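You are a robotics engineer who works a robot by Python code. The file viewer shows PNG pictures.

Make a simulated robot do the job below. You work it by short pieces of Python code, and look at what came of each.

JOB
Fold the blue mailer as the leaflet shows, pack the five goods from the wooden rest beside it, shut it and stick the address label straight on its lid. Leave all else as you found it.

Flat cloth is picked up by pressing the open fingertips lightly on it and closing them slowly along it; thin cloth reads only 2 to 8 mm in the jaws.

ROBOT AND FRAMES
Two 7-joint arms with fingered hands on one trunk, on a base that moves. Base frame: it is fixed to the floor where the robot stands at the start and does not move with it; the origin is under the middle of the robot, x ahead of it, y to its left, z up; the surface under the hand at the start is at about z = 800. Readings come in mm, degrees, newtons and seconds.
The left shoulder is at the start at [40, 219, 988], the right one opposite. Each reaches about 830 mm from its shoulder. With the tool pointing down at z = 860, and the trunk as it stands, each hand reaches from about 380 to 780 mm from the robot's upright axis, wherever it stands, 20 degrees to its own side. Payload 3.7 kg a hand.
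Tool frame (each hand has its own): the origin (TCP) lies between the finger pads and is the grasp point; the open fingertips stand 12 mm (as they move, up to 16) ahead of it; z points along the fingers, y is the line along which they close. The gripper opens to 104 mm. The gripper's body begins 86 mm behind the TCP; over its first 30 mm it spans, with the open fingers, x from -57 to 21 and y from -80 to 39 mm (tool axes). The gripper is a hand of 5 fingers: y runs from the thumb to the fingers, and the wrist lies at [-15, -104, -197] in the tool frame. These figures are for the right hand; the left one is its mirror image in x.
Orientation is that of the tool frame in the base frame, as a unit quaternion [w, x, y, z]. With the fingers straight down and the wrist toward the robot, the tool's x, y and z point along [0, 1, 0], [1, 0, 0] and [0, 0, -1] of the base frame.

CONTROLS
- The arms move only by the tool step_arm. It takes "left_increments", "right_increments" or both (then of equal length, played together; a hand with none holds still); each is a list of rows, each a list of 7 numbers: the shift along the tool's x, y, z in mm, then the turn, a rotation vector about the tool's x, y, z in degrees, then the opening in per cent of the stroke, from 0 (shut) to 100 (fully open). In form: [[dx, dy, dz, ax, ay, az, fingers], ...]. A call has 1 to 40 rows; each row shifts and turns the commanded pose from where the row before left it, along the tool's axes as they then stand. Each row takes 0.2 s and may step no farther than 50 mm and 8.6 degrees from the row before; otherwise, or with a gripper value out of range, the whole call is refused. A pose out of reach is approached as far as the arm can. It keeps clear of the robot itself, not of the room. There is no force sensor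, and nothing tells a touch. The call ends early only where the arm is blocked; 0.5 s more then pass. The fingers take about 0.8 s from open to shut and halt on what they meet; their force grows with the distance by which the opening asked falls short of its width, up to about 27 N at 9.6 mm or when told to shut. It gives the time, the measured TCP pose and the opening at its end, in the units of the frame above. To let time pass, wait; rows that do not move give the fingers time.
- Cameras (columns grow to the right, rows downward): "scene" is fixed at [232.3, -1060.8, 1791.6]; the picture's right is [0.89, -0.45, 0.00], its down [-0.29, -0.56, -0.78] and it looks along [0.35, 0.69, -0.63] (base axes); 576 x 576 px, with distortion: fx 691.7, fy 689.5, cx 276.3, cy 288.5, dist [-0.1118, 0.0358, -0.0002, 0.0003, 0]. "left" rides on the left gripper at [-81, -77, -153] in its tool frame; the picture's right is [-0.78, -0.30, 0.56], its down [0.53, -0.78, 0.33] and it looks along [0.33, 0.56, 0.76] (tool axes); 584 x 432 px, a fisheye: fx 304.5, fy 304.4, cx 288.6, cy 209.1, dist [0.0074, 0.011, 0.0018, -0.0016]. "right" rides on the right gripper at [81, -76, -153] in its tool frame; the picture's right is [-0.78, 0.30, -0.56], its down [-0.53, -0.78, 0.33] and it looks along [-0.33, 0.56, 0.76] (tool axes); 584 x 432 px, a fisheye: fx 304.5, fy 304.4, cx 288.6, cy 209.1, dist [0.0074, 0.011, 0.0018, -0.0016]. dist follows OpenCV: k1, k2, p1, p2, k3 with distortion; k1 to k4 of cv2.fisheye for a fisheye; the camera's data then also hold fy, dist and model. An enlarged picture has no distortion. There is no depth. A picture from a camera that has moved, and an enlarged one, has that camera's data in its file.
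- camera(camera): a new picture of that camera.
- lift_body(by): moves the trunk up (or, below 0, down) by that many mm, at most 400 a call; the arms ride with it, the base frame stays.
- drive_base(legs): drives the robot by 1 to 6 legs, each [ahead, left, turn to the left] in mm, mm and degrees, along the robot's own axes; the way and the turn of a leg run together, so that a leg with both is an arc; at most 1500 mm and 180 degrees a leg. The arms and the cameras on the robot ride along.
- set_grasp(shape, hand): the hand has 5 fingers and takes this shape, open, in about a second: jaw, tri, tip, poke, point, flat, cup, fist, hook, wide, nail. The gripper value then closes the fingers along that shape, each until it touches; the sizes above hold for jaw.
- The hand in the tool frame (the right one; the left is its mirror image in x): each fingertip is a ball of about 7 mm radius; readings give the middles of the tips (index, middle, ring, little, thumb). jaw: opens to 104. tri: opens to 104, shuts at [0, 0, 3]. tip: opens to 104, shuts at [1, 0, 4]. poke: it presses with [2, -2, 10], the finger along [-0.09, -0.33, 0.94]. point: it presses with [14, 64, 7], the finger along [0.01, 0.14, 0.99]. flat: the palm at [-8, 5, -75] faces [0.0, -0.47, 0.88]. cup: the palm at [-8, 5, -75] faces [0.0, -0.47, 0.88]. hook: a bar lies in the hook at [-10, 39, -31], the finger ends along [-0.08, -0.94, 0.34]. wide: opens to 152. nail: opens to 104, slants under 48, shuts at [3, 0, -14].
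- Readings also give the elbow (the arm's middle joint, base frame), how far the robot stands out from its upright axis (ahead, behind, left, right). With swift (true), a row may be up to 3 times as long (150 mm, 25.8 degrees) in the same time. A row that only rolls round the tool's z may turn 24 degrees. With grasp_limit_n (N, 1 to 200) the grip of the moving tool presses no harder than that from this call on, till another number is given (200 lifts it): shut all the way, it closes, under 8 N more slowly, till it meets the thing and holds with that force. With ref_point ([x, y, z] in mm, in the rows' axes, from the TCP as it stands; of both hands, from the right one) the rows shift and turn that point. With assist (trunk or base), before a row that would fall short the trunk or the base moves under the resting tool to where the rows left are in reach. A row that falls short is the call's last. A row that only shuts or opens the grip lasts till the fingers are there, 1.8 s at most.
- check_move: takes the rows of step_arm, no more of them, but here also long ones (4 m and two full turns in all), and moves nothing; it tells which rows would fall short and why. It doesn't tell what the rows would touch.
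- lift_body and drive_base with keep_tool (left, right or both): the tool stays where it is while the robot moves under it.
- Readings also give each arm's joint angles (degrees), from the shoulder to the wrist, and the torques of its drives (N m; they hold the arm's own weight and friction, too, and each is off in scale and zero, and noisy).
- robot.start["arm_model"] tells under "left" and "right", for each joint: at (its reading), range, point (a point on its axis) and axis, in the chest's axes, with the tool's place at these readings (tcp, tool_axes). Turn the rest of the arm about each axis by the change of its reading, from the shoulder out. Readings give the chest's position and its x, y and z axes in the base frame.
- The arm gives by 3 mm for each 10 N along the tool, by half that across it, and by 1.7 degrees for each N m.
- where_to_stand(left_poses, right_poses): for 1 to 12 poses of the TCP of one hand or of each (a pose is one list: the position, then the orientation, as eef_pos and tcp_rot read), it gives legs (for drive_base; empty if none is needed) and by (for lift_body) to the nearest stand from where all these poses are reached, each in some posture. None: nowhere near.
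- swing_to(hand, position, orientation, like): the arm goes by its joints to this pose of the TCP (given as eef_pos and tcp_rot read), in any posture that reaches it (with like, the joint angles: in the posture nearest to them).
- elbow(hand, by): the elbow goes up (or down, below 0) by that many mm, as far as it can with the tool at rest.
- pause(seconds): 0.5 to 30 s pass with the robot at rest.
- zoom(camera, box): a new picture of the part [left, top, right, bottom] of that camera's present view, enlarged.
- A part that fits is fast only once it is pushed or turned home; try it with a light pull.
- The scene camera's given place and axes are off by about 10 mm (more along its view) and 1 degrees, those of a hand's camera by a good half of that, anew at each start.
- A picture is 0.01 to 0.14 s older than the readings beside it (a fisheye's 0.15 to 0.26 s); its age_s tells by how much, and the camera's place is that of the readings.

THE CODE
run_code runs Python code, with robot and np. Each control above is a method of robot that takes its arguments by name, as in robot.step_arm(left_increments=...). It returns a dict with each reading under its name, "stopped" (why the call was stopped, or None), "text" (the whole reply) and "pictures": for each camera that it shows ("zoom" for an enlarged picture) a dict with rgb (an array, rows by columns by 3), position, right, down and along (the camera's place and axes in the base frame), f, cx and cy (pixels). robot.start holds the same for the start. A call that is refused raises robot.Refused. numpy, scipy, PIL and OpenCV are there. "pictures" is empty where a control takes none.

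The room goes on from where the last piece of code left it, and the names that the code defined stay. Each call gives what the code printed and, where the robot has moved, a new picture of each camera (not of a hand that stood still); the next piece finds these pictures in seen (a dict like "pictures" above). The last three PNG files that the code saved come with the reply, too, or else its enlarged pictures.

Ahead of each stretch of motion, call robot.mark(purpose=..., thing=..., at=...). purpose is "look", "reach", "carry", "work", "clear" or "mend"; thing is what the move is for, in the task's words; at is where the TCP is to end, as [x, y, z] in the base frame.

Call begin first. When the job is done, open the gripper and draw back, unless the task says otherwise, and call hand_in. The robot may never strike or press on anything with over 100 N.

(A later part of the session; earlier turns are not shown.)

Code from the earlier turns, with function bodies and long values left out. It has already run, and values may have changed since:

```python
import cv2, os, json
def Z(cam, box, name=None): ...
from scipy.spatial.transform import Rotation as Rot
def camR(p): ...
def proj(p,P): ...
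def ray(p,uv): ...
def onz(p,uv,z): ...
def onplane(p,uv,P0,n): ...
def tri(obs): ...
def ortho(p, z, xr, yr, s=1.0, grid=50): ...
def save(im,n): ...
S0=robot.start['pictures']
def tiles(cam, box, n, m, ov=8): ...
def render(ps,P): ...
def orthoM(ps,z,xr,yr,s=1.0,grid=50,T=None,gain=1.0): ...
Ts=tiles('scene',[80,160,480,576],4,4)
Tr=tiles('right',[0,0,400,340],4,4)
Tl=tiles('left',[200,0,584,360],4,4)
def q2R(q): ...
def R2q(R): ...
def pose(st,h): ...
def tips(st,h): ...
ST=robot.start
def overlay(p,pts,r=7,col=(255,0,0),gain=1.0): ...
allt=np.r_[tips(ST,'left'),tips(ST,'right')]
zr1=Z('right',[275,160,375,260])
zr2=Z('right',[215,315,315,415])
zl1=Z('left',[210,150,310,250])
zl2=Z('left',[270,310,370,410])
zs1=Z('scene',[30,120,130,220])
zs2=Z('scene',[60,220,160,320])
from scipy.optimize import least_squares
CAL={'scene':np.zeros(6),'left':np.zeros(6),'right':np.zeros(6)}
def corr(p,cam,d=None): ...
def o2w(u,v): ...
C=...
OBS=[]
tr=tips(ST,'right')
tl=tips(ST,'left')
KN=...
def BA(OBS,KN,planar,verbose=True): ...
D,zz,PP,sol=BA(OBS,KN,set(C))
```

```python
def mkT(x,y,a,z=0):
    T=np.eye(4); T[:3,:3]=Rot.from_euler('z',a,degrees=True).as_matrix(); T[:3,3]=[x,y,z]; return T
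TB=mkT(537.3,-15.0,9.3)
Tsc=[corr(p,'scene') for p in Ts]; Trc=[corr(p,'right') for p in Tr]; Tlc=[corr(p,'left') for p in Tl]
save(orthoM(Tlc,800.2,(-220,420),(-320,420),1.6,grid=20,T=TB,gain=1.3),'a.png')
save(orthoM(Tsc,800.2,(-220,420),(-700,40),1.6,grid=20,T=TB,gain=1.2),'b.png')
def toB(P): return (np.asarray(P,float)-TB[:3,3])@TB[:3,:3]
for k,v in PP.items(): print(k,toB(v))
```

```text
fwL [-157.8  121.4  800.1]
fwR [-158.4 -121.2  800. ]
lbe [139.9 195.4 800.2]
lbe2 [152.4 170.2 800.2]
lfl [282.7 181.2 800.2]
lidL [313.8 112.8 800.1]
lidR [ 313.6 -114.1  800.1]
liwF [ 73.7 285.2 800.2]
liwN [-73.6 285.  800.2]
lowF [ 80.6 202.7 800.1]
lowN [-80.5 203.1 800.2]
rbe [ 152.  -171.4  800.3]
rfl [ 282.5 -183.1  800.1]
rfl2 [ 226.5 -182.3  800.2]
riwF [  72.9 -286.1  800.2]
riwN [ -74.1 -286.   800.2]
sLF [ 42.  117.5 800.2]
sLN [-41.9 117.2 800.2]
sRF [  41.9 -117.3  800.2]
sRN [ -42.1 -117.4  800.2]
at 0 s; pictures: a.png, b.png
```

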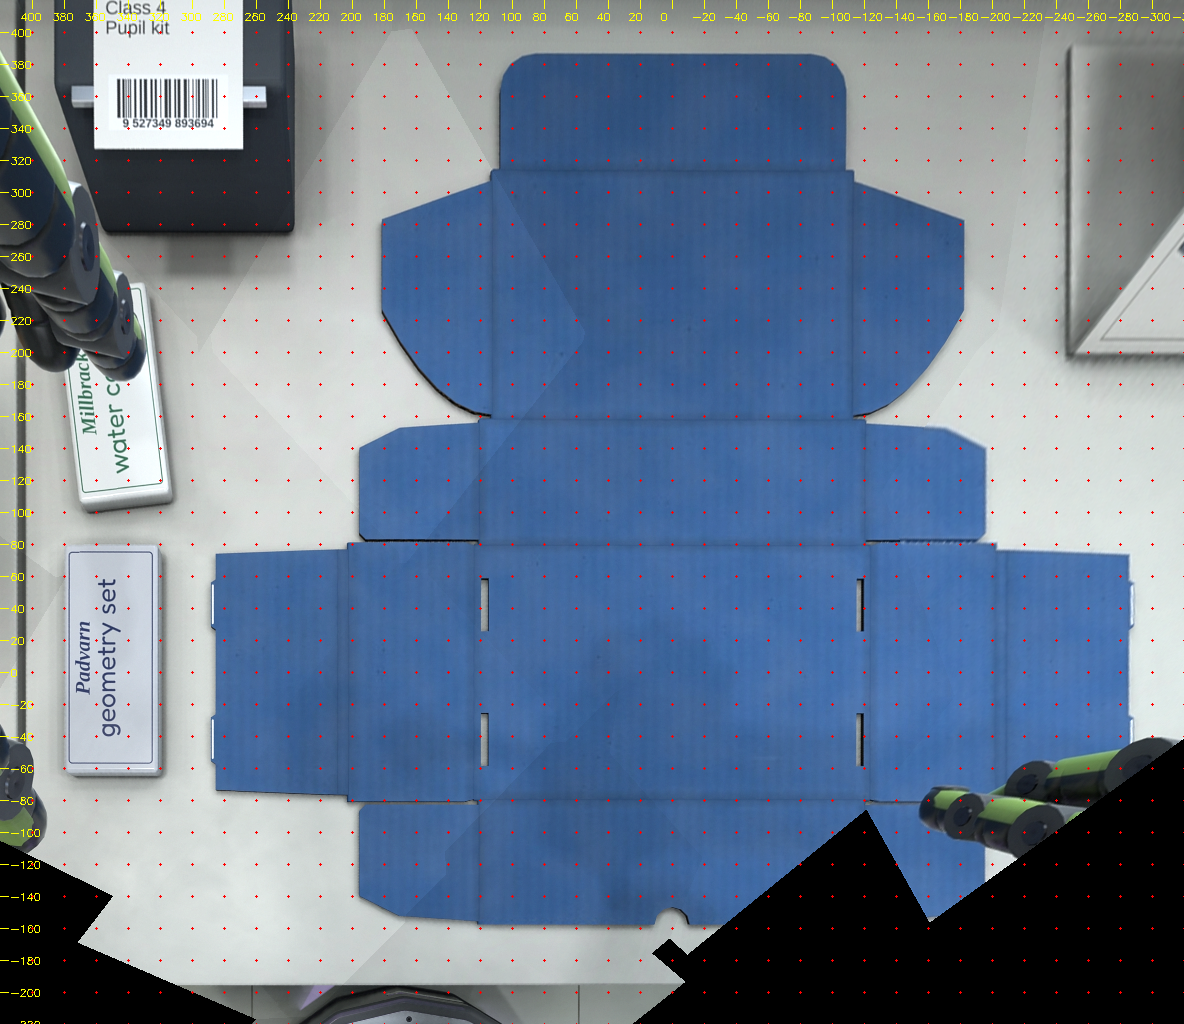

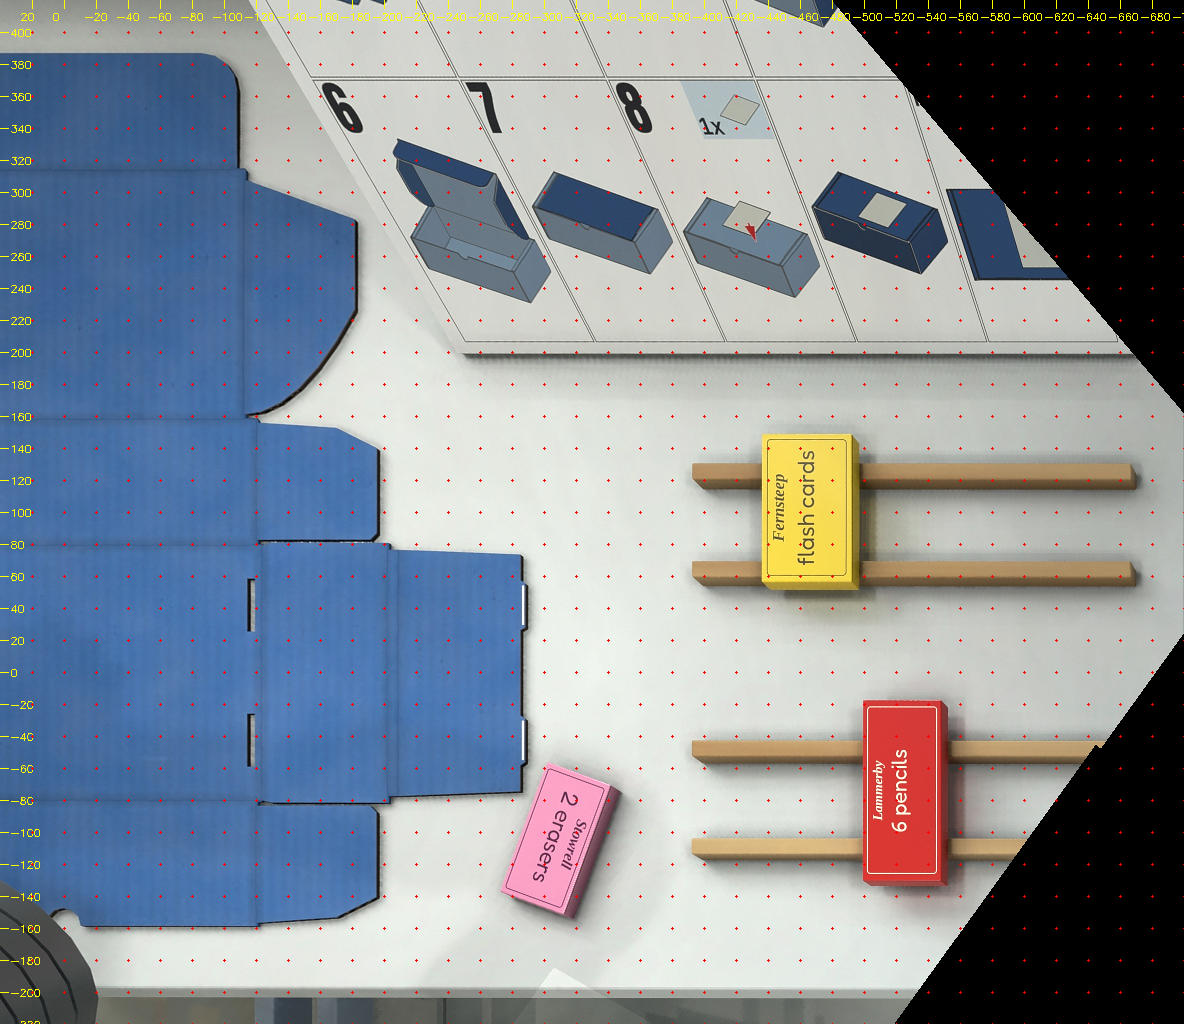

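```python
def B(u,v,z): return TB[:3,:3]@np.array([u,v,z],float)+TB[:3,3]
def ZP(cam,P,half=25,st=None):
    p=corr(robot.camera(camera=cam)['pictures'][cam],cam); uv=proj(p,P)
    W,H=(576,576) if cam=='scene' else (584,432)
    c=np.clip(uv,[half,half],[W-half,H-half])
    return corr(Z(cam,[c[0]-half,c[1]-half,c[0]+half,c[1]+half]),cam)
a=ZP('scene',B(-30,-285,800),35); b=ZP('scene',B(200,-160,800),45)
save(np.hstack([a['rgb'],b['rgb']]),'a.png')
a=ZP('right',B(0,285,800),45); b=ZP('right',B(-150,0,800),45)
save(np.hstack([a['rgb'],b['rgb']]),'b.png')
lab_s=corr(Z('scene',[190,165,275,250]),'scene'); lab_l=corr(Z('left',[210,85,310,185]),'left')
save(np.hstack([lab_s['rgb'],lab_l['rgb'][:576]]),'c.png')
```

```text
at 0 s; pictures: a.png, b.png, c.png
```

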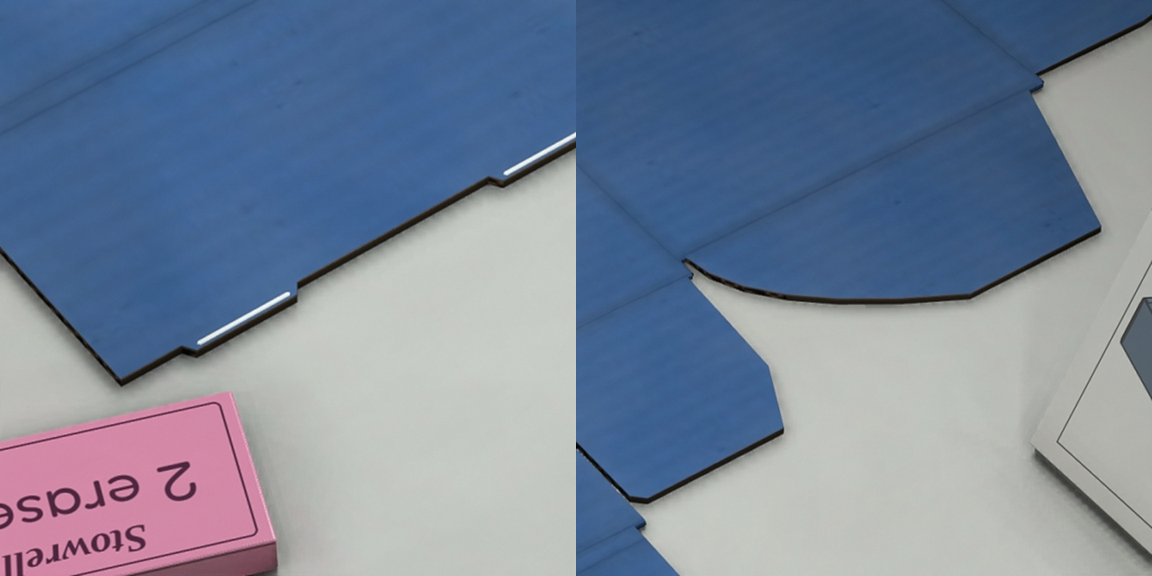

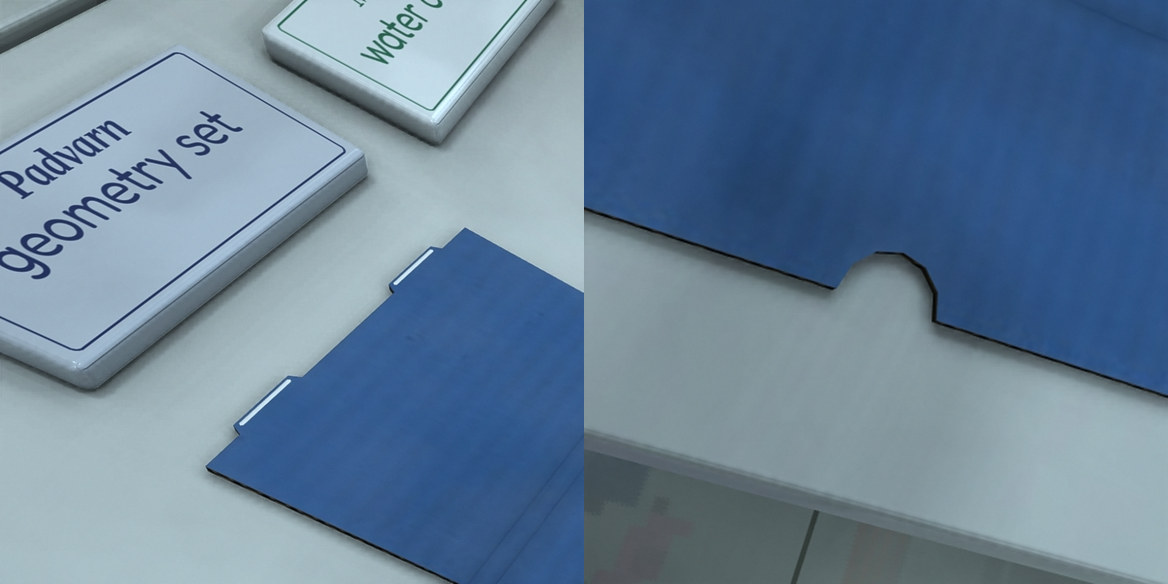

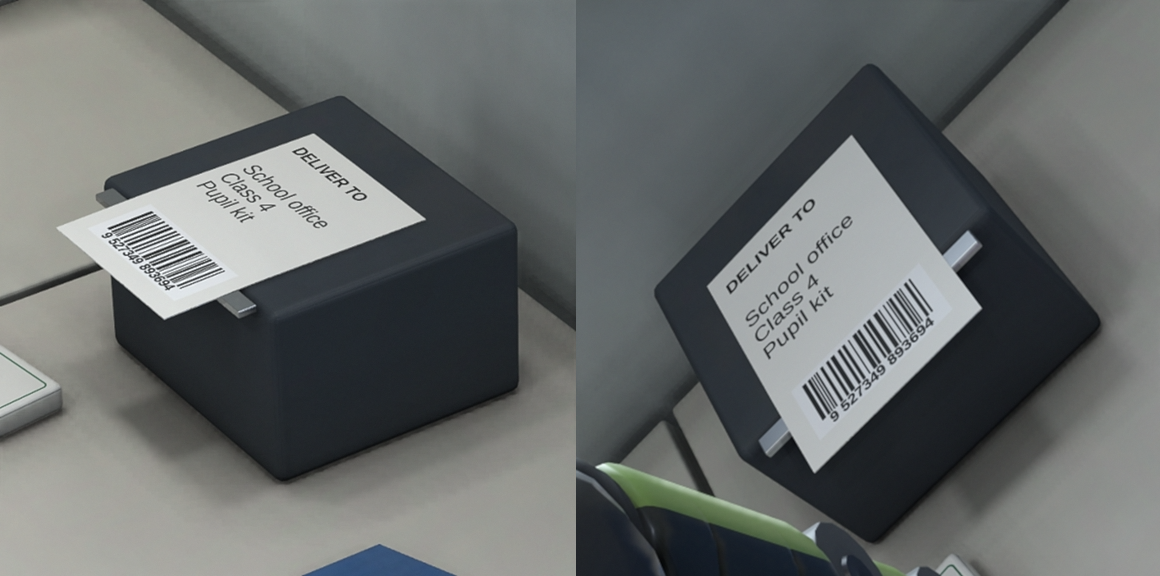

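```python
AM=robot.start['arm_model']
def FK(h,q,full=False):
    m=AM[h]; R=np.eye(3); t=np.zeros(3); pts=[]; axs=[]
    for i in range(7):
        a=np.array(m['axis'][i]); a=a/np.linalg.norm(a); p=np.array(m['point'][i])
        pts.append(R@p+t); axs.append(R@a)
        Ri=Rot.from_rotvec(a*np.radians(q[i]-m['at'][i])).as_matrix()
        t=R@(p-Ri@p)+t; R=R@Ri
    P=R@np.array(m['tcp'])+t; RR=R@np.array(m['tool_axes']).T
    return (P,RR,np.array(pts),np.array(axs)) if full else (P,RR)
def chest(st): return np.array(st['chest position'],float), np.array(st['chest axes'],float).T
def IK(h,P,R,q0,ch,w=0.02,margin=4):
    cp,cR=ch; Pc=cR.T@(np.array(P)-cp); Rc=cR.T@R
    rg=np.array(AM[h]['range']); lo=rg[:,0]+margin; hi=rg[:,1]-margin
    q=np.clip(np.array(q0,float),lo,hi)
    def f(q):
        p,r=FK(h,q); return np.r_[p-Pc, Rot.from_matrix(r@Rc.T).as_rotvec()*200, w*(q-q0)]
    def J(q):
        p,r,pts,axs=FK(h,q,True); k=np.pi/180
        return np.r_[np.cross(axs,p-pts).T*k, axs.T*200*k, w*np.eye(7)]
    s=least_squares(f,q,jac=J,bounds=(lo,hi),max_nfev=60)
    return s.x, float(np.linalg.norm(s.fun[:6]))
for h in ['left','right']:
    P,R,pts,axs=FK(h,ST[h+'_joint angles'],True); cp,cR=chest(ST); print(h,cp+cR@P,ST[h+'_eef_pos']); print(pts@cR.T+cp)
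R0=np.array([[0,1,0],[1,0,0],[0,0,-1.]]).T
def Rz(a): return Rot.from_euler('z',a,degrees=True).as_matrix()
def Ry(a): return Rot.from_euler('y',a,degrees=True).as_matrix()
def Rx(a): return Rot.from_euler('x',a,degrees=True).as_matrix()
def RB(yaw=0,pitch=0,roll=0):
    # tool orientation: pitch>0 = fingers point forward (away from robot); roll>0 = fingers point to the left; yaw about vertical, box frame
    return TB[:3,:3]@Rz(yaw)@Rx(roll)@Ry(-pitch)@R0
for dz in [0,100,200]:
  for dx in [0,80]:
    cp,cR=chest(ST); ch=(cp+np.array([dx,0,dz]),cR); out=[]
    for (u,v,z,yaw,pt) in [(-150,-30,805,0,0),(-60,-30,870,0,-20),(150,-160,805,0,0),(290,-125,805,0,0),(0,-270,805,90,0),(0,-270,805,-90,0),(-60,-520,830,90,0)]:
        q,e=IK('right',B(u,v,z),RB(yaw,pt),ST['right_joint angles'],ch); out.append(round(e))
    print(dz,dx,out)
a=Z('scene',[0,330,240,570],'a.png')
```

```text
left [ 419.4  246.5 1057.3] [420.5, 247.6, 1056.7]
[[  39.4  150.9  987.7]
 [  39.4  219.4  987.6]
 [  85.5  298.8 1012.7]
 [ 203.9  473.6 1084.4]
 [ 248.   414.2 1145.3]
 [ 315.1  261.8 1254.6]
 [ 348.2  261.7 1210.7]]
right [ 357.4  -31.8 1001.7] [359.1, -30.1, 1001.3]
[[  39.4 -150.3  987.7]
 [  39.4 -218.9  987.7]
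 [ 114.  -258.2 1031.7]
 [ 292.5 -332.3 1142.7]
 [ 290.6 -240.2 1169. ]
 [ 252.8  -46.9 1198.9]
 [ 286.   -46.9 1155. ]]
0 0 [0, 0, 0, 73, 0, 0, 59]
0 80 [25, 0, 0, 14, 0, 0, 17]
100 0 [0, 0, 0, 81, 0, 0, 58]
100 80 [16, 0, 0, 19, 0, 0, 17]
200 0 [0, 0, 0, 101, 9, 0, 68]
200 80 [0, 0, 0, 37, 0, 0, 28]
at 0 s; pictures: a.png
```

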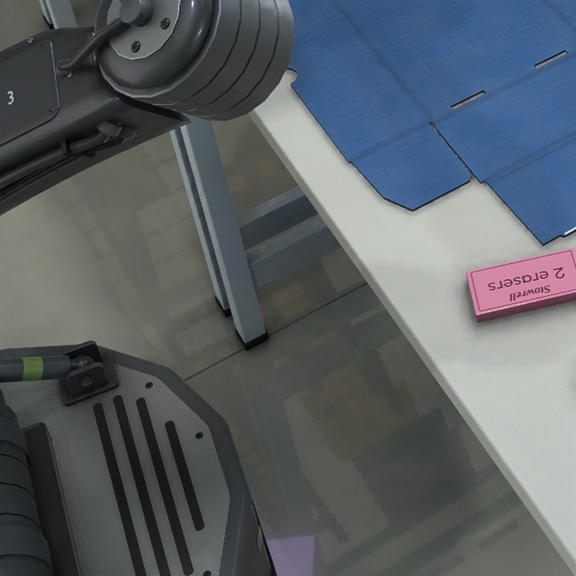

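```python
from scipy.spatial.transform import Slerp
CMD={h:list(pose(ST,h)) for h in ['left','right']}; GR={'left':100.,'right':100.}
LOG=[]
def upd(r):
    global ST
    ST=r; LOG.append({k:v for k,v in r.items() if k not in('pictures','text')}); return r
def seg(a,b,vs=40,va=8.0,n=None):
    (p0,R0_,g0),(p1,R1,g1)=a,b
    rv=Rot.from_matrix(R0_.T@R1).as_rotvec()
    if n is None: n=max(1,int(np.ceil(np.linalg.norm(p1-p0)/vs-1e-6)),int(np.ceil(np.degrees(np.linalg.norm(rv))/va-1e-6)))
    return [(p0+(p1-p0)*t, R0_@Rot.from_rotvec(rv*t).as_matrix(), g0+(g1-g0)*t) for t in np.arange(1,n+1)/n]
def path(h,wps,vs=40,va=8.0):
    # wps: (P,R,g[,n]); None keeps the last
    cur=(np.array(CMD[h][0]),CMD[h][1],GR[h]); out=[]
    for w in wps:
        nx=(cur[0] if w[0] is None else np.array(w[0],float), cur[1] if w[1] is None else w[1], cur[2] if w[2] is None else float(w[2]))
        out+=seg(cur,nx,vs,va,w[3] if len(w)>3 else None); cur=nx
    return out
def rows(h,ps):
    p,R=CMD[h]; out=[]
    for P,RR,g in ps:
        out.append([float(x) for x in np.r_[R.T@(P-p),np.degrees(Rot.from_matrix(R.T@RR).as_rotvec()),np.clip(g,0,100)]]); p,R=P,RR
    return out
def pad(L,Rr):
    n=max(len(L),len(Rr)); return L+[L[-1]]*(n-len(L)), Rr+[Rr[-1]]*(n-len(Rr))
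def report(hs=('left','right')):
    for h in hs:
        p,R=pose(ST,h); e=p-CMD[h][0]; ea=np.degrees(Rot.from_matrix(R@CMD[h][1].T).as_rotvec())
        print(h,'B',toB(p),'err',e@TB[:3,:3],'rot',ea@TB[:3,:3],'gap',ST[h+'_finger_gap'],'q',np.round(ST[h+'_joint angles']).astype(int).tolist())
def check(L=None,Rr=None):
    if L and Rr: L,Rr=pad(L,Rr)
    kw={}
    if L: kw['left_increments']=rows('left',L)[:40]
    if Rr: kw['right_increments']=rows('right',Rr)[:40]
    print(robot.check_move(**kw)['text'])
def go(L=None,Rr=None,quiet=False,**k):
    if L and Rr: L,Rr=pad(L,Rr)
    n=len(L or Rr)
    for i in range(0,n,40):
        kw=dict(k)
        if L: kw['left_increments']=rows('left',L[i:i+40])
        if Rr: kw['right_increments']=rows('right',Rr[i:i+40])
        r=upd(robot.step_arm(**kw))
        for h,X in(('left',L),('right',Rr)):
            if X: e=X[i:i+40][-1]; CMD[h]=[e[0],e[1]]; GR[h]=e[2]
        if r['stopped']:
            print('STOPPED',r['stopped']); print(r['text'][:600])
            for h,X in(('left',L),('right',Rr)):
                if X: CMD[h]=list(pose(r,h))
            break
    if not quiet: report([h for h,X in(('left',L),('right',Rr)) if X])
    return r
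def mark(p,t,at): robot.mark(purpose=p,thing=t,at=[float(round(x,1)) for x in at])
mark('reach','blue mailer',B(-140,-60,810))
r=upd(robot.set_grasp(shape='nail',hand='right')); print(r['text'])
```

```text
t: 0.9
left_eef_pos: [421.0, 247.8, 1056.4]
left_tcp_rot: [0.001, 0.707, 0.707, -0.002]
left_finger_gap: 103.5
left_shape: jaw
left_fingertips: [[-5.5, 57.7, 3.4], [11.1, 59.1, 4.5], [28.4, 59.5, -0.3], [43.2, 56.7, -18.6], [0.2, -58.6, 2.4]]
left_joint angles: [118.3, 56.5, -70.1, 109.2, 89.7, -103.5, 51.9]
left_joint torques: [10.32, -2.01, 5.13, -1.43, -0.55, 0.29, -0.02]
left_elbow: [203.9, 472.6, 1083.3]
right_eef_pos: [359.4, -30.0, 1001.4]
right_tcp_rot: [0.0, 0.707, 0.707, -0.001]
right_finger_gap: 103.2
right_shape: nail
right_fingertips: [[1.6, 57.7, 2.5], [-9.1, -3.7, -42.0], [-24.2, -8.1, -49.5], [-37.1, -7.8, -56.0], [0.3, -59.8, 2.3]]
right_joint angles: [120.5, 24.4, -75.1, 118.5, 90.6, -103.5, 93.5]
right_joint torques: [13.76, 1.09, 5.0, -3.29, -0.83, 0.03, -0.06]
right_elbow: [293.7, -332.0, 1142.9]
trunk travel left (down, up): [-225.0, 246.0]
robot x, y, heading: [-2.8, 2.8, 0.1]
stands out: [498.0, 428.0, 548.0, 396.0]
chest position: [0.3, 1.3, 987.1]
chest axes: [[1.0, 0.0, -0.0009], [0.0, 1.0, -0.001], [0.0009, 0.001, 1.0]]
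at 1 s; pictures: scene
```

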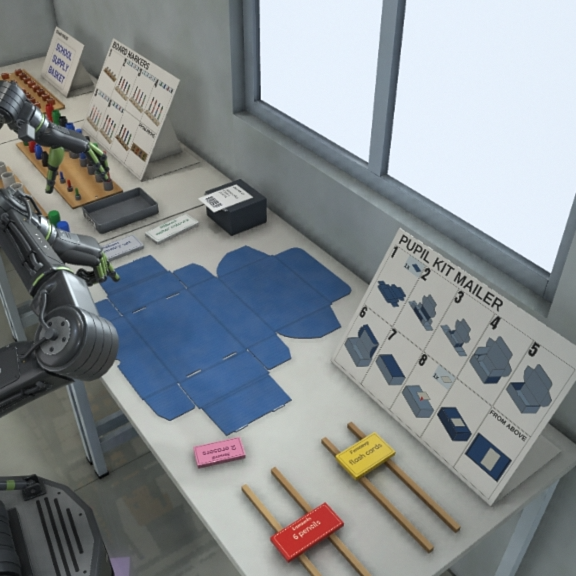

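```python
Rr=path('right',[(B(-150,-65,850),RB(0,0),35)])
L=path('left',[(B(10,65,870),RB(-70,0),100)])
Rr=path('right',[(B(-150,-65,850),RB(0,0),35,len(L))])
check(L,Rr)
```

```text
every row is in reach
left fingertips at the last pose, as now bent (base frame): [[560.0, -4.0, 868.0], [575.0, 4.0, 867.0], [591.0, 11.0, 871.0], [602.0, 21.0, 890.0], [508.0, 101.0, 869.0]]
right fingertips at the last pose, as now bent (base frame): [[456.0, -95.0, 848.0], [396.0, -115.0, 893.0], [395.0, -131.0, 901.0], [397.0, -143.0, 907.0], [341.0, -115.0, 849.0]]
at 1 s; pictures: scene
```

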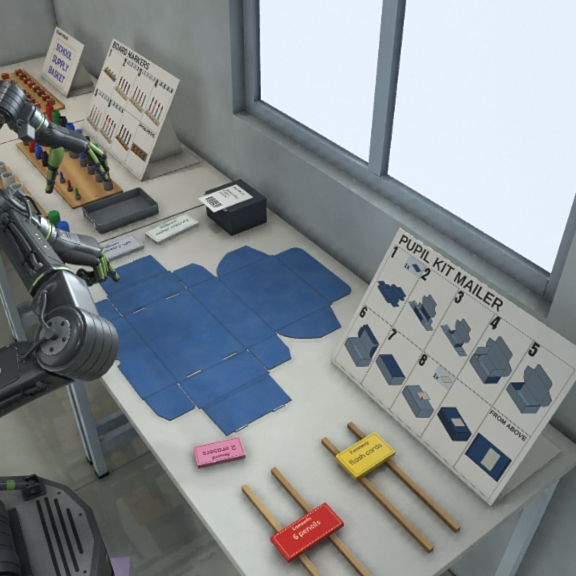

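```python
mark('reach','blue mailer',B(-150,-65,850))
go(L,Rr)
print(ST['right_fingertips'],ST['left_fingertips'])
```

```text
left B [  8.4  64.  871. ] err [-1.6 -1.   1. ] rot [-0.1 -0.4  0.2] gap 103.7 q [90, 32, -75, 88, 92, -68, -5]
right B [-151.3  -66.4  852.1] err [-1.3 -1.4  2.1] rot [0.1 0.1 0.1] gap 35.7 q [104, 45, -91, 134, 67, -84, 82]
[[2.1, 24.6, -13.5], [-9.1, -4.0, -47.2], [-25.2, -7.2, -55.7], [-36.2, -7.9, -62.1], [1.0, -26.2, -15.5]] [[-5.5, 57.7, 3.4], [11.1, 59.1, 4.5], [28.4, 59.5, -0.3], [43.2, 56.7, -18.6], [0.2, -58.6, 2.4]]
at 4 s; pictures: scene, right, left
```

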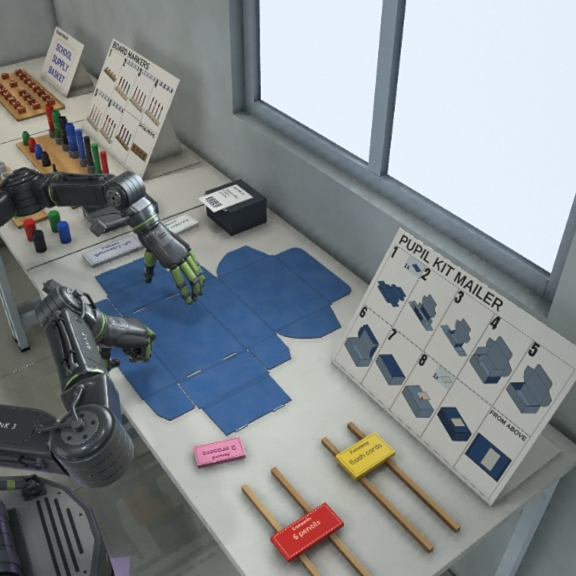

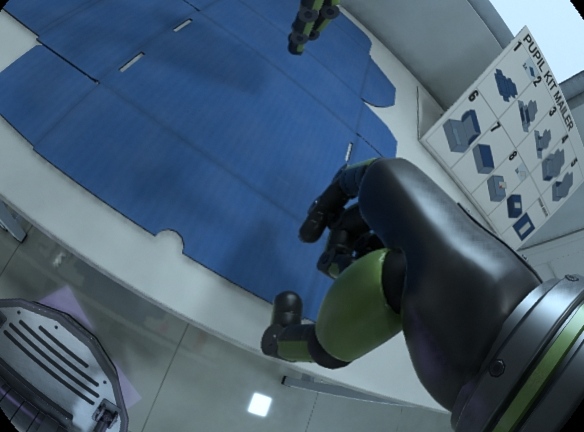

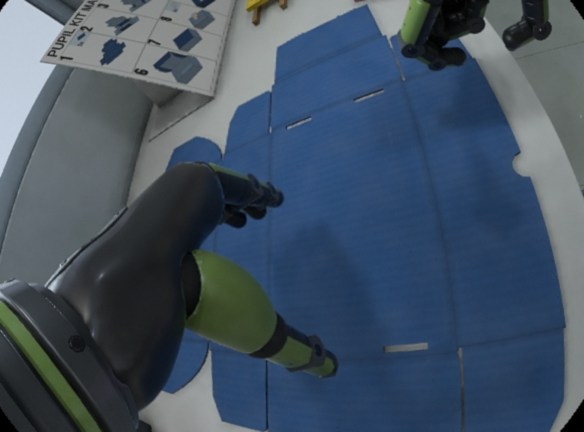

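```python
tr=tips(ST,'right')
a=ZP('right',tr[4],45); b=ZP('right',tr[0],45)
save(np.hstack([overlay(a,tr,gain=2.0),overlay(b,tr,gain=2.0)]),'a.png')
a=corr(Z('left',[390,0,570,110]),'left'); b=corr(Z('scene',[90,290,180,380]),'scene')
save(np.hstack([overlay(a,tr,gain=2.0)[:576],overlay(b,tr,gain=1.6)]),'b.png')
P1={c:robot.camera(camera=c)['pictures'][c] for c in ['left','right']}
Tr1=tiles('right',[0,0,400,340],2,2); Tl1=tiles('left',[200,0,584,432],2,2)
o1=orthoM([corr(p,'right') for p in Tr1],800.2,(-220,180),(-220,220),1.5,grid=20,T=TB,gain=1.5)
o2=orthoM([corr(p,'left') for p in Tl1],800.2,(-220,180),(-220,220),1.5,grid=20,T=TB,gain=1.5)
save(np.hstack([o1,o2]),'c.png')
```

```text
at 4 s; pictures: a.png, b.png, c.png
```

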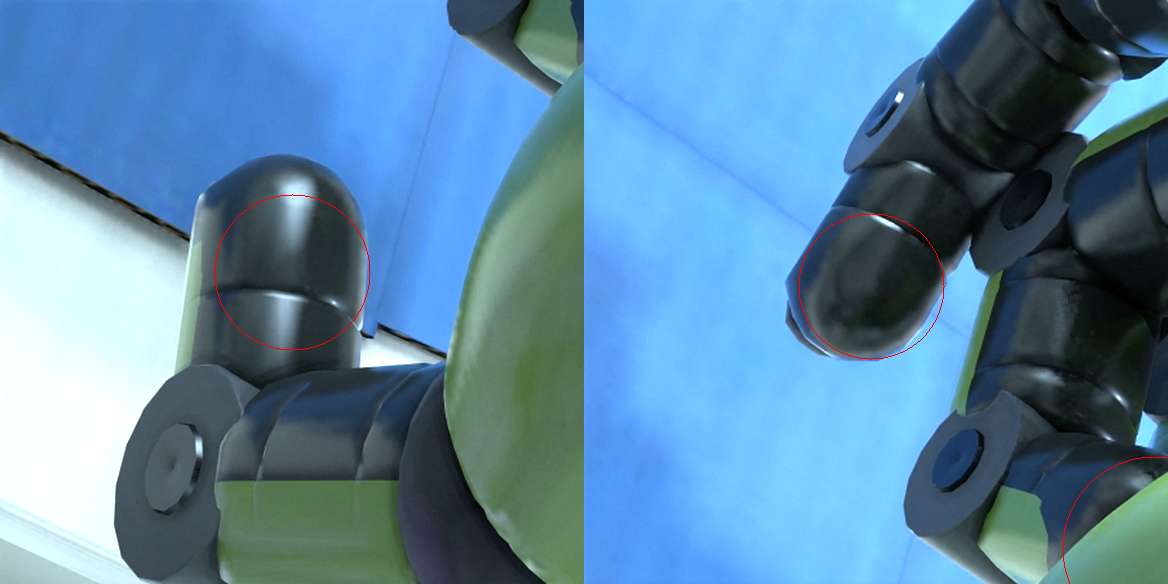

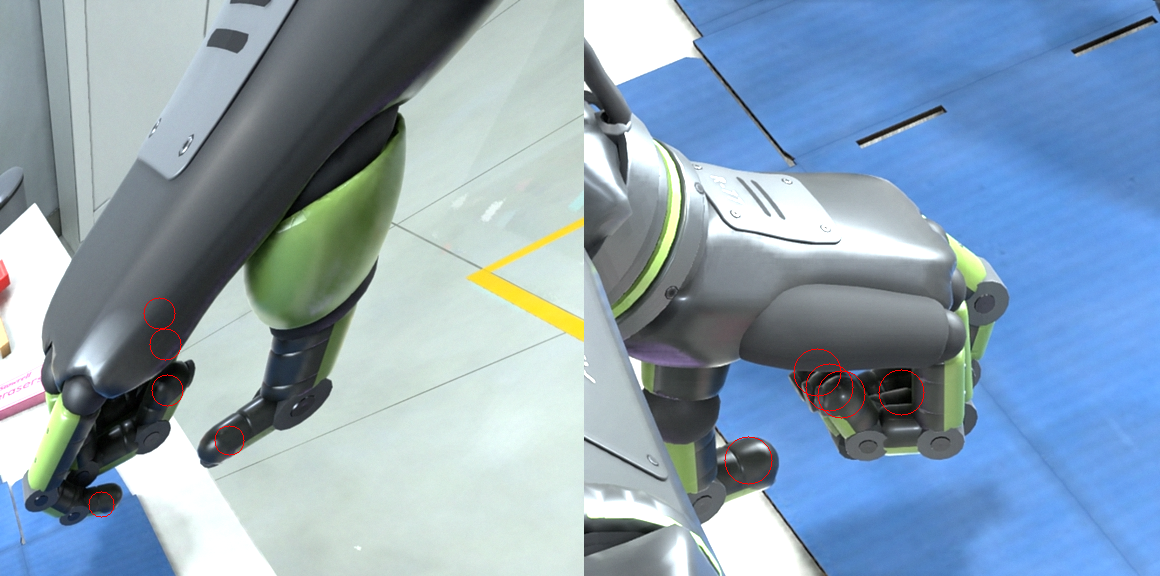

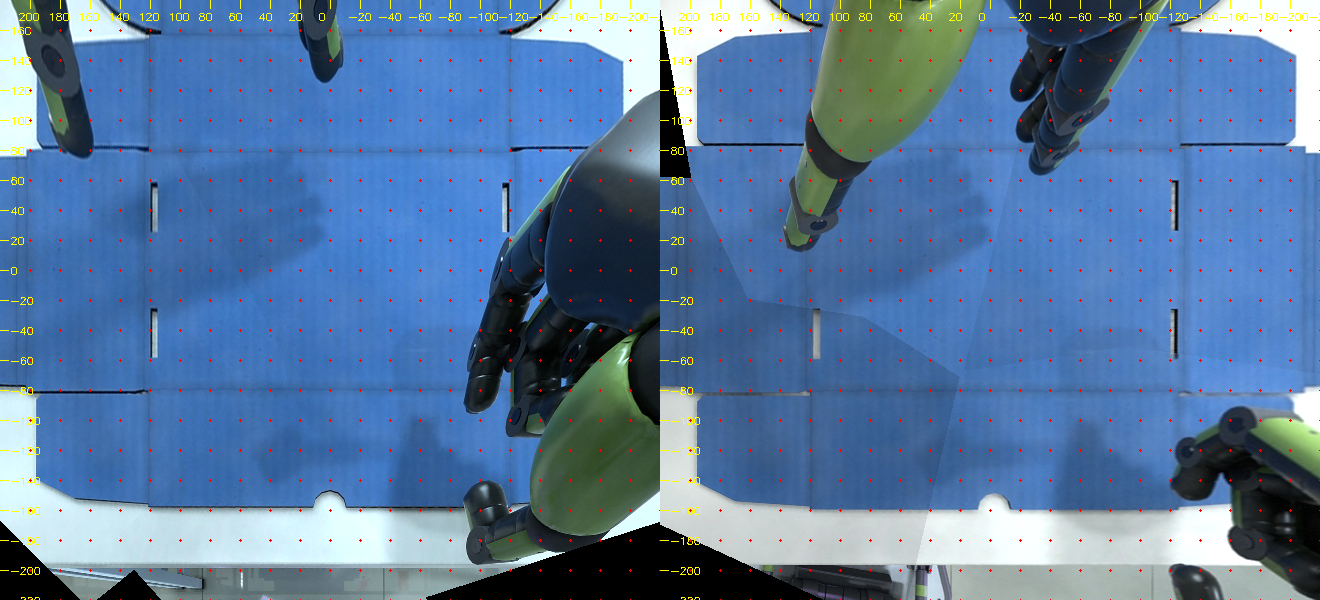

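```python
def oc(u,v,off=0): return B(180-v/1.5,220-(u-off)/1.5,800.2)
newR={'sLF':(154,207),'sLN':(154,333),'sRF':(506,207),'fwL':(149,507),'rbe':(586,42),'lbe2':(74,42)}
newL={'sLN':(817,334),'sRN':(1174,334),'sRF':(1174,205),'fwL':(811,510),'fwR':(1180,509),'rbe':(1258,37),'lbe2':(735,37),'lbe':(698,57)}
for k,uv in newR.items(): OBS.append(('right',P1['right'],proj(corr(P1['right'],'right'),oc(*uv)),k,0.7))
for k,uv in newL.items(): OBS.append(('left',P1['left'],proj(corr(P1['left'],'left'),oc(*uv,660)),k,0.7))
D,zz,PP,sol=BA(OBS,KN,set(C)); CAL.update(D)
c=np.mean([PP[k] for k in['sLF','sLN','sRF','sRN']],0); dv=PP['sLF']+PP['sLN']-PP['sRF']-PP['sRN']; ang=np.degrees(np.arctan2(-dv[0],dv[1])); print(c,ang)
tl=tips(ST,'left')
zA=ZP('left',tr[4],28); zB=ZP('scene',tr[4],20); zC=ZP('left',tr[0],28); zD=ZP('scene',tl[1],30)
save(np.hstack([overlay(zA,tr,gain=2.2)[:576],overlay(zB,tr,gain=1.6)]),'a.png')
save(np.hstack([overlay(zC,tr,gain=2.2)[:576],overlay(zD,tl,gain=1.6)]),'b.png')
```

```text
cost 25.962660307346837 n 195 z 803.1 +- 1.1
scene [-1.05, -5.98, 2.5, 0.36, 0.27, 0.33]
left [-5.67, -3.95, -1.29, -0.08, -0.84, 0.21]
right [0.35, -3.5, -0.18, 0.34, -0.01, 0.34]
[535.1 -16.6 803.1] 9.225331713512201
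at 4 s; pictures: a.png, b.png
```

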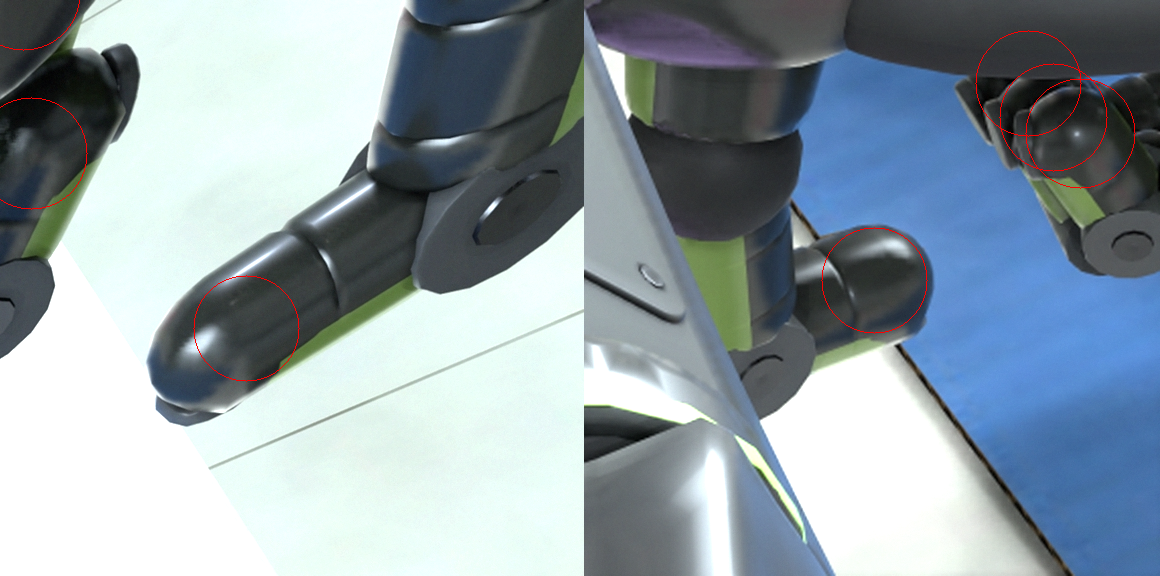

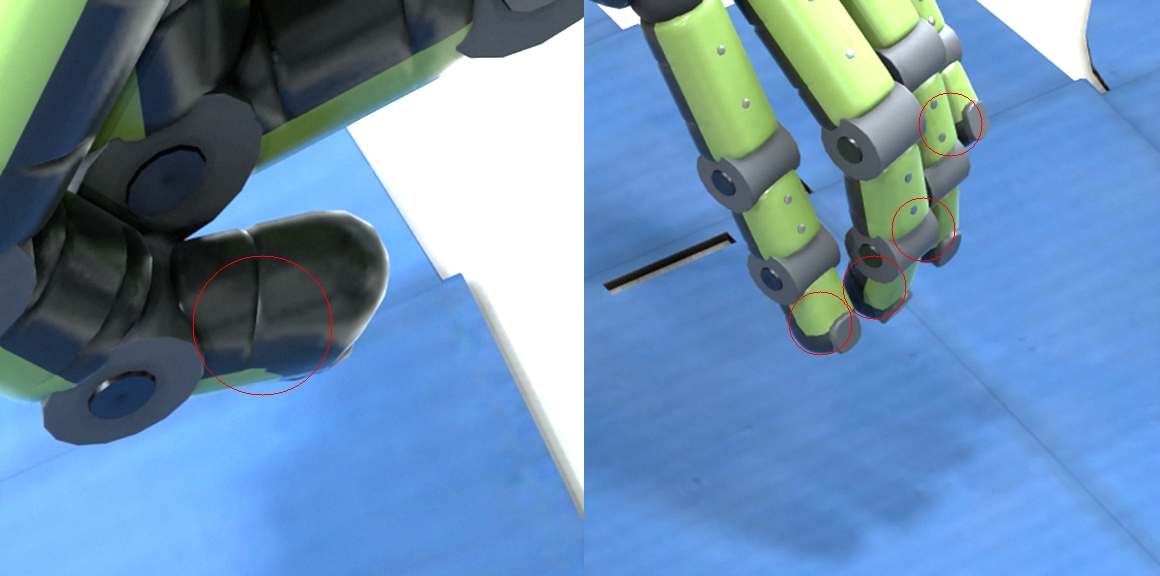

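```python
def toT(h,P,st=None):
    p,R=pose(st or ST,h); return (np.asarray(P)-p)@R
zr_t=ZP('right',tr[4],45); zr_i=ZP('right',tr[0],45)
save(np.hstack([overlay(zr_t,tr,gain=2.0),overlay(zr_i,tr,gain=2.0)]),'a.png')
X,e=tri([(zA,(520,207)),(zr_t,(172,467))]); print('thumb IP hub +x',toT('right',X),e)
X,e=tri([(zA,(205,355)),(zB,(878-584,283)),(zr_t,(283,235))]); print('thumb ball',toT('right',X),e)
X,e=tri([(zC,(122,395)),(zr_i,(883-584,112))]); print('index DIP hub +x',toT('right',X),e)
X,e=tri([(zC,(318,283)),(zr_i,(868-584,283))]); print('index ball',toT('right',X),e)
p,R=pose(ST,'right')
print('scene thumb hub -x',toT('right',onplane(zB,(765-584,370),p+R@[-8,0,0],R[:,0])), 'ball',toT('right',onplane(zB,(878-584,283),p+R@[1,0,0],R[:,0])))
print('rightcam thumb hub',toT('right',onplane(zr_t,(172,467),p+R@[10,0,0],R[:,0])), 'ball',toT('right',onplane(zr_t,(283,235),p+R@[1,0,0],R[:,0])))
print('rightcam index hub',toT('right',onplane(zr_i,(883-584,112),p+R@[10,0,0],R[:,0])), 'ball',toT('right',onplane(zr_i,(868-584,283),p+R@[2,0,0],R[:,0])))
```

```text
thumb IP hub +x [  9.4 -46.1 -22. ] [0.512777861916028, 0.51277786191606]
thumb ball [  1.6 -23.5 -14. ] [1.3314985617899406, 2.0268347156081066, 0.9430485775158778]
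index DIP hub +x [ 10.4  38.1 -20.4] [0.36848336659679715, 0.3684833665969915]
index ball [  6.1  20.8 -19.4] [0.09111378587055108, 0.09111378587069043]
scene thumb hub -x [ -8.  -45.9 -17.9] ball [  1.  -25.8 -14.7]
rightcam thumb hub [ 10.  -46.4 -22.2] ball [  1.  -22.1 -12.4]
rightcam index hub [ 10.   39.  -18.9] ball [  2.   25.7 -12.5]
at 4 s; pictures: a.png
```

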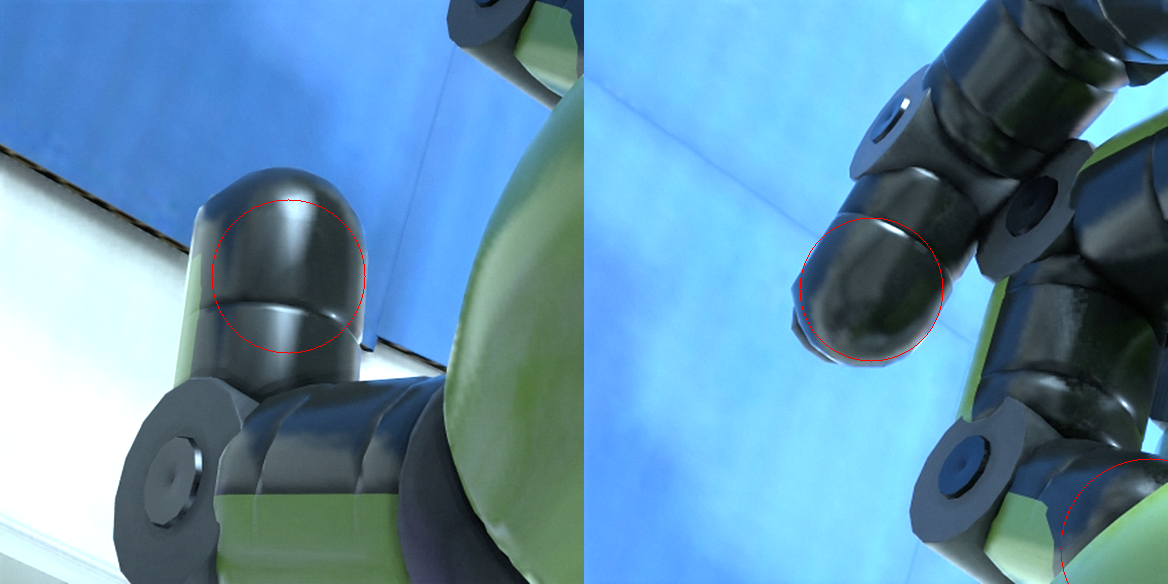

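```python
TB=mkT(535.1,-16.6,9.25)
ZT=801.
def at(tip,P,R): return np.array(P)-R@np.array(tip,float)
TH=np.array([1.0,-26.2,-15.5])
Rl=RB(-70,1); Rq=RB(0,9)
L=path('left',[(B(10,65,822),Rl,100,3),(B(10,65,812.5),Rl,100,2)])
Rr=path('right',[(at(TH,B(-174,-65,818),Rq),Rq,35,3),(at(TH,B(-174,-65,809),Rq),Rq,35,2)])
mark('reach','blue mailer',Rr[-1][0])
t0=[ST['left_joint torques'],ST['right_joint torques']]
go(L,Rr)
def tipsB(h): return toB(tips(ST,h))
print(tipsB('right'),tipsB('left')); print(ST['right_fingertips'],ST['left_fingertips'])
print(t0,ST['left_joint torques'],ST['right_joint torques'])
def look(h,i,cams,half=(40,22,40),gain=1.8,name='a.png'):
    t=tips(ST,h); ims=[]; ps=[]
    for c,hf in zip(cams,half):
        p=ZP(c,t[i] if isinstance(i,int) else i,hf); ps.append(p); ims.append(overlay(p,t,gain=gain)[:576])
    save(np.hstack(ims),name); return ps
ps=look('right',4,['right','scene','left'])
```

```text
left B [ 10.5  65.  814. ] err [ 0.5 -0.   1.5] rot [0.3 0.1 0.3] gap 103.7 q [83, 33, -76, 90, 88, -62, -5]
right B [-147.   -66.6  799.7] err [-1.3 -0.6  1.9] rot [ 0.1  0.2 -0.2] gap 36.0 q [94, 46, -98, 141, 42, -83, 90]
[[-124.8  -64.6  816.8]
 [-158.2  -75.8  845.7]
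 [-163.2  -92.   853.1]
 [-164.5 -102.9  859.8]
 [-175.1  -64.9  809.9]] [[ 25.3   8.9 811.3]
 [ 41.4  13.3 810.3]
 [ 57.7  19.  815.1]
 [ 70.6  27.  833.3]
 [ -9.6 120.  810.9]]
[[2.1, 24.6, -13.5], [-9.1, -4.0, -47.2], [-25.3, -7.7, -55.3], [-36.2, -7.9, -62.1], [1.7, -26.2, -14.4]] [[-5.5, 57.7, 3.4], [11.1, 59.1, 4.5], [28.4, 59.5, -0.3], [43.2, 56.7, -18.6], [0.2, -58.6, 2.4]]
[[16.07, 1.18, 7.03, 0.71, 0.04, 0.54, -0.01], [14.25, 0.19, 5.34, -1.16, -0.73, 0.21, -0.08]] [15.97, 1.6, 7.41, 1.15, 0.1, 0.54, -0.01] [12.77, 1.15, 4.95, 0.21, -1.02, 0.19, -0.03]
at 5 s; pictures: scene, right, left, a.png
```

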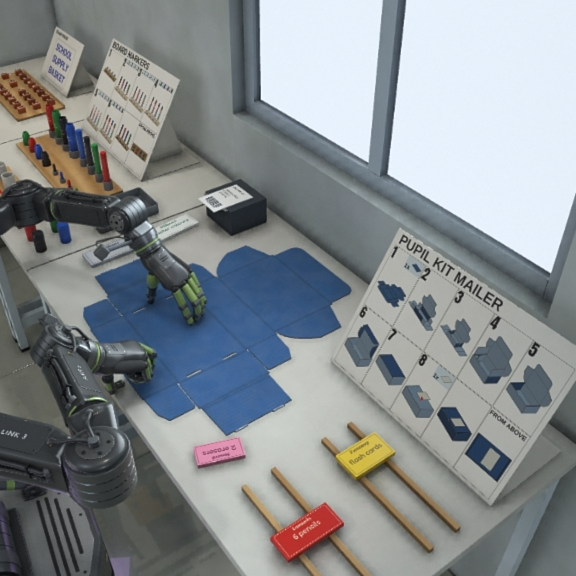

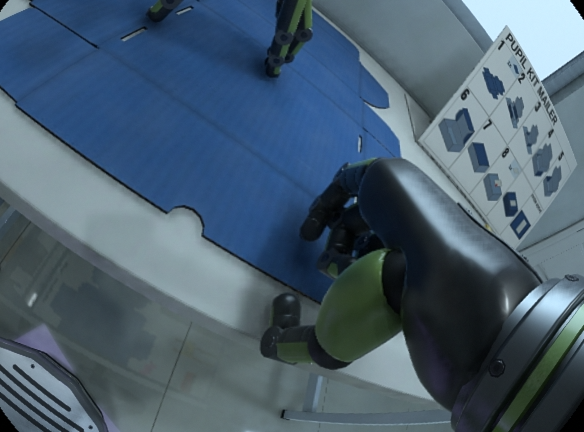

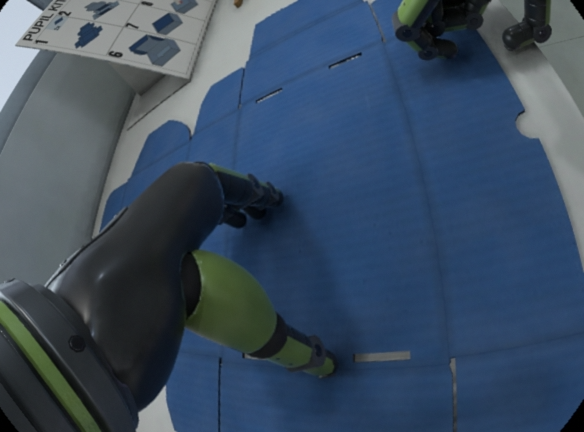

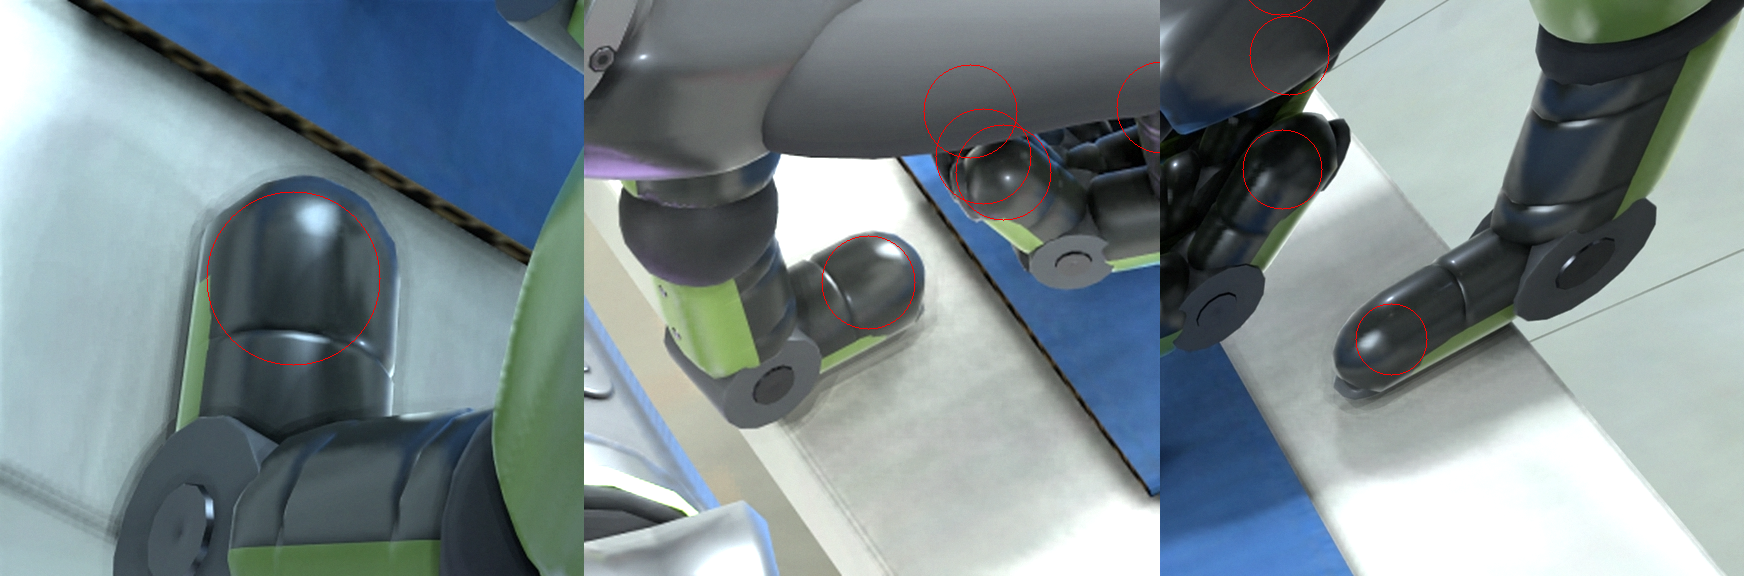

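```python
def jac(h,st=None):
    st=st or ST; p,r,pts,axs=FK(h,st[h+'_joint angles'],True); cp,cR=chest(st)
    return np.r_[cR@np.cross(axs,p-pts).T/1000, cR@axs.T]
def dF(h,st0,st1=None):
    st1=st1 or ST; J=jac(h,st1)[:3]; dt=np.array(st1[h+'_joint torques'])-np.array(st0[h+'_joint torques'])
    W=np.diag(1/np.array([.6,.6,.4,.4,.15,.15,.1]))
    F=np.linalg.lstsq(W@J.T,W@dt,rcond=None)[0]; return F@TB[:3,:3]   # force the hand exerts, box frame
def dB(u=0,v=0,z=0): return TB[:3,:3]@np.array([u,v,z],float)
s0=ST
go(path('left',[(CMD['left'][0]+dB(z=-2.5),None,None)]),path('right',[(CMD['right'][0]+dB(z=-2.5),None,None)]))
print(dF('left',s0),dF('right',s0)); print(tipsB('right')[[0,4]],tipsB('left')); print(ST['right_fingertips'],ST['left_fingertips']); print(ST['left_joint torques'],ST['right_joint torques'])
```

```text
left B [  9.1  64.8 812.8] err [-0.9 -0.2  2.8] rot [-0.1  0.   0.4] gap 103.4 q [83, 33, -76, 90, 87, -62, -5]
right B [-146.5  -67.3  797. ] err [-0.8 -1.3  1.7] rot [ 0.1  0.  -0.2] gap 36.3 q [94, 46, -98, 141, 42, -83, 91]
[-0.1 -1.3 -2.8] [-0.9 -0.4 -0.3]
[[-124.3  -65.3  814.2]
 [-174.2  -67.   807.6]] [[ 24.1   8.7 810.5]
 [ 40.2  13.2 809.4]
 [ 56.5  18.9 814.2]
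 [ 69.3  27.  832.4]
 [-11.1 119.7 809.3]]
[[2.1, 24.6, -13.5], [-9.1, -4.0, -47.2], [-25.3, -7.7, -55.3], [-36.2, -7.9, -62.1], [0.2, -25.7, -14.8]] [[-5.5, 57.7, 3.4], [11.1, 59.1, 4.5], [28.4, 59.5, -0.3], [43.2, 56.7, -18.6], [0.2, -58.6, 2.4]]
[14.55, 1.18, 6.38, 1.83, 0.04, 0.46, 0.01] [12.83, 0.83, 4.96, -0.02, -0.65, 0.11, -0.07]
at 6 s; pictures: scene
```

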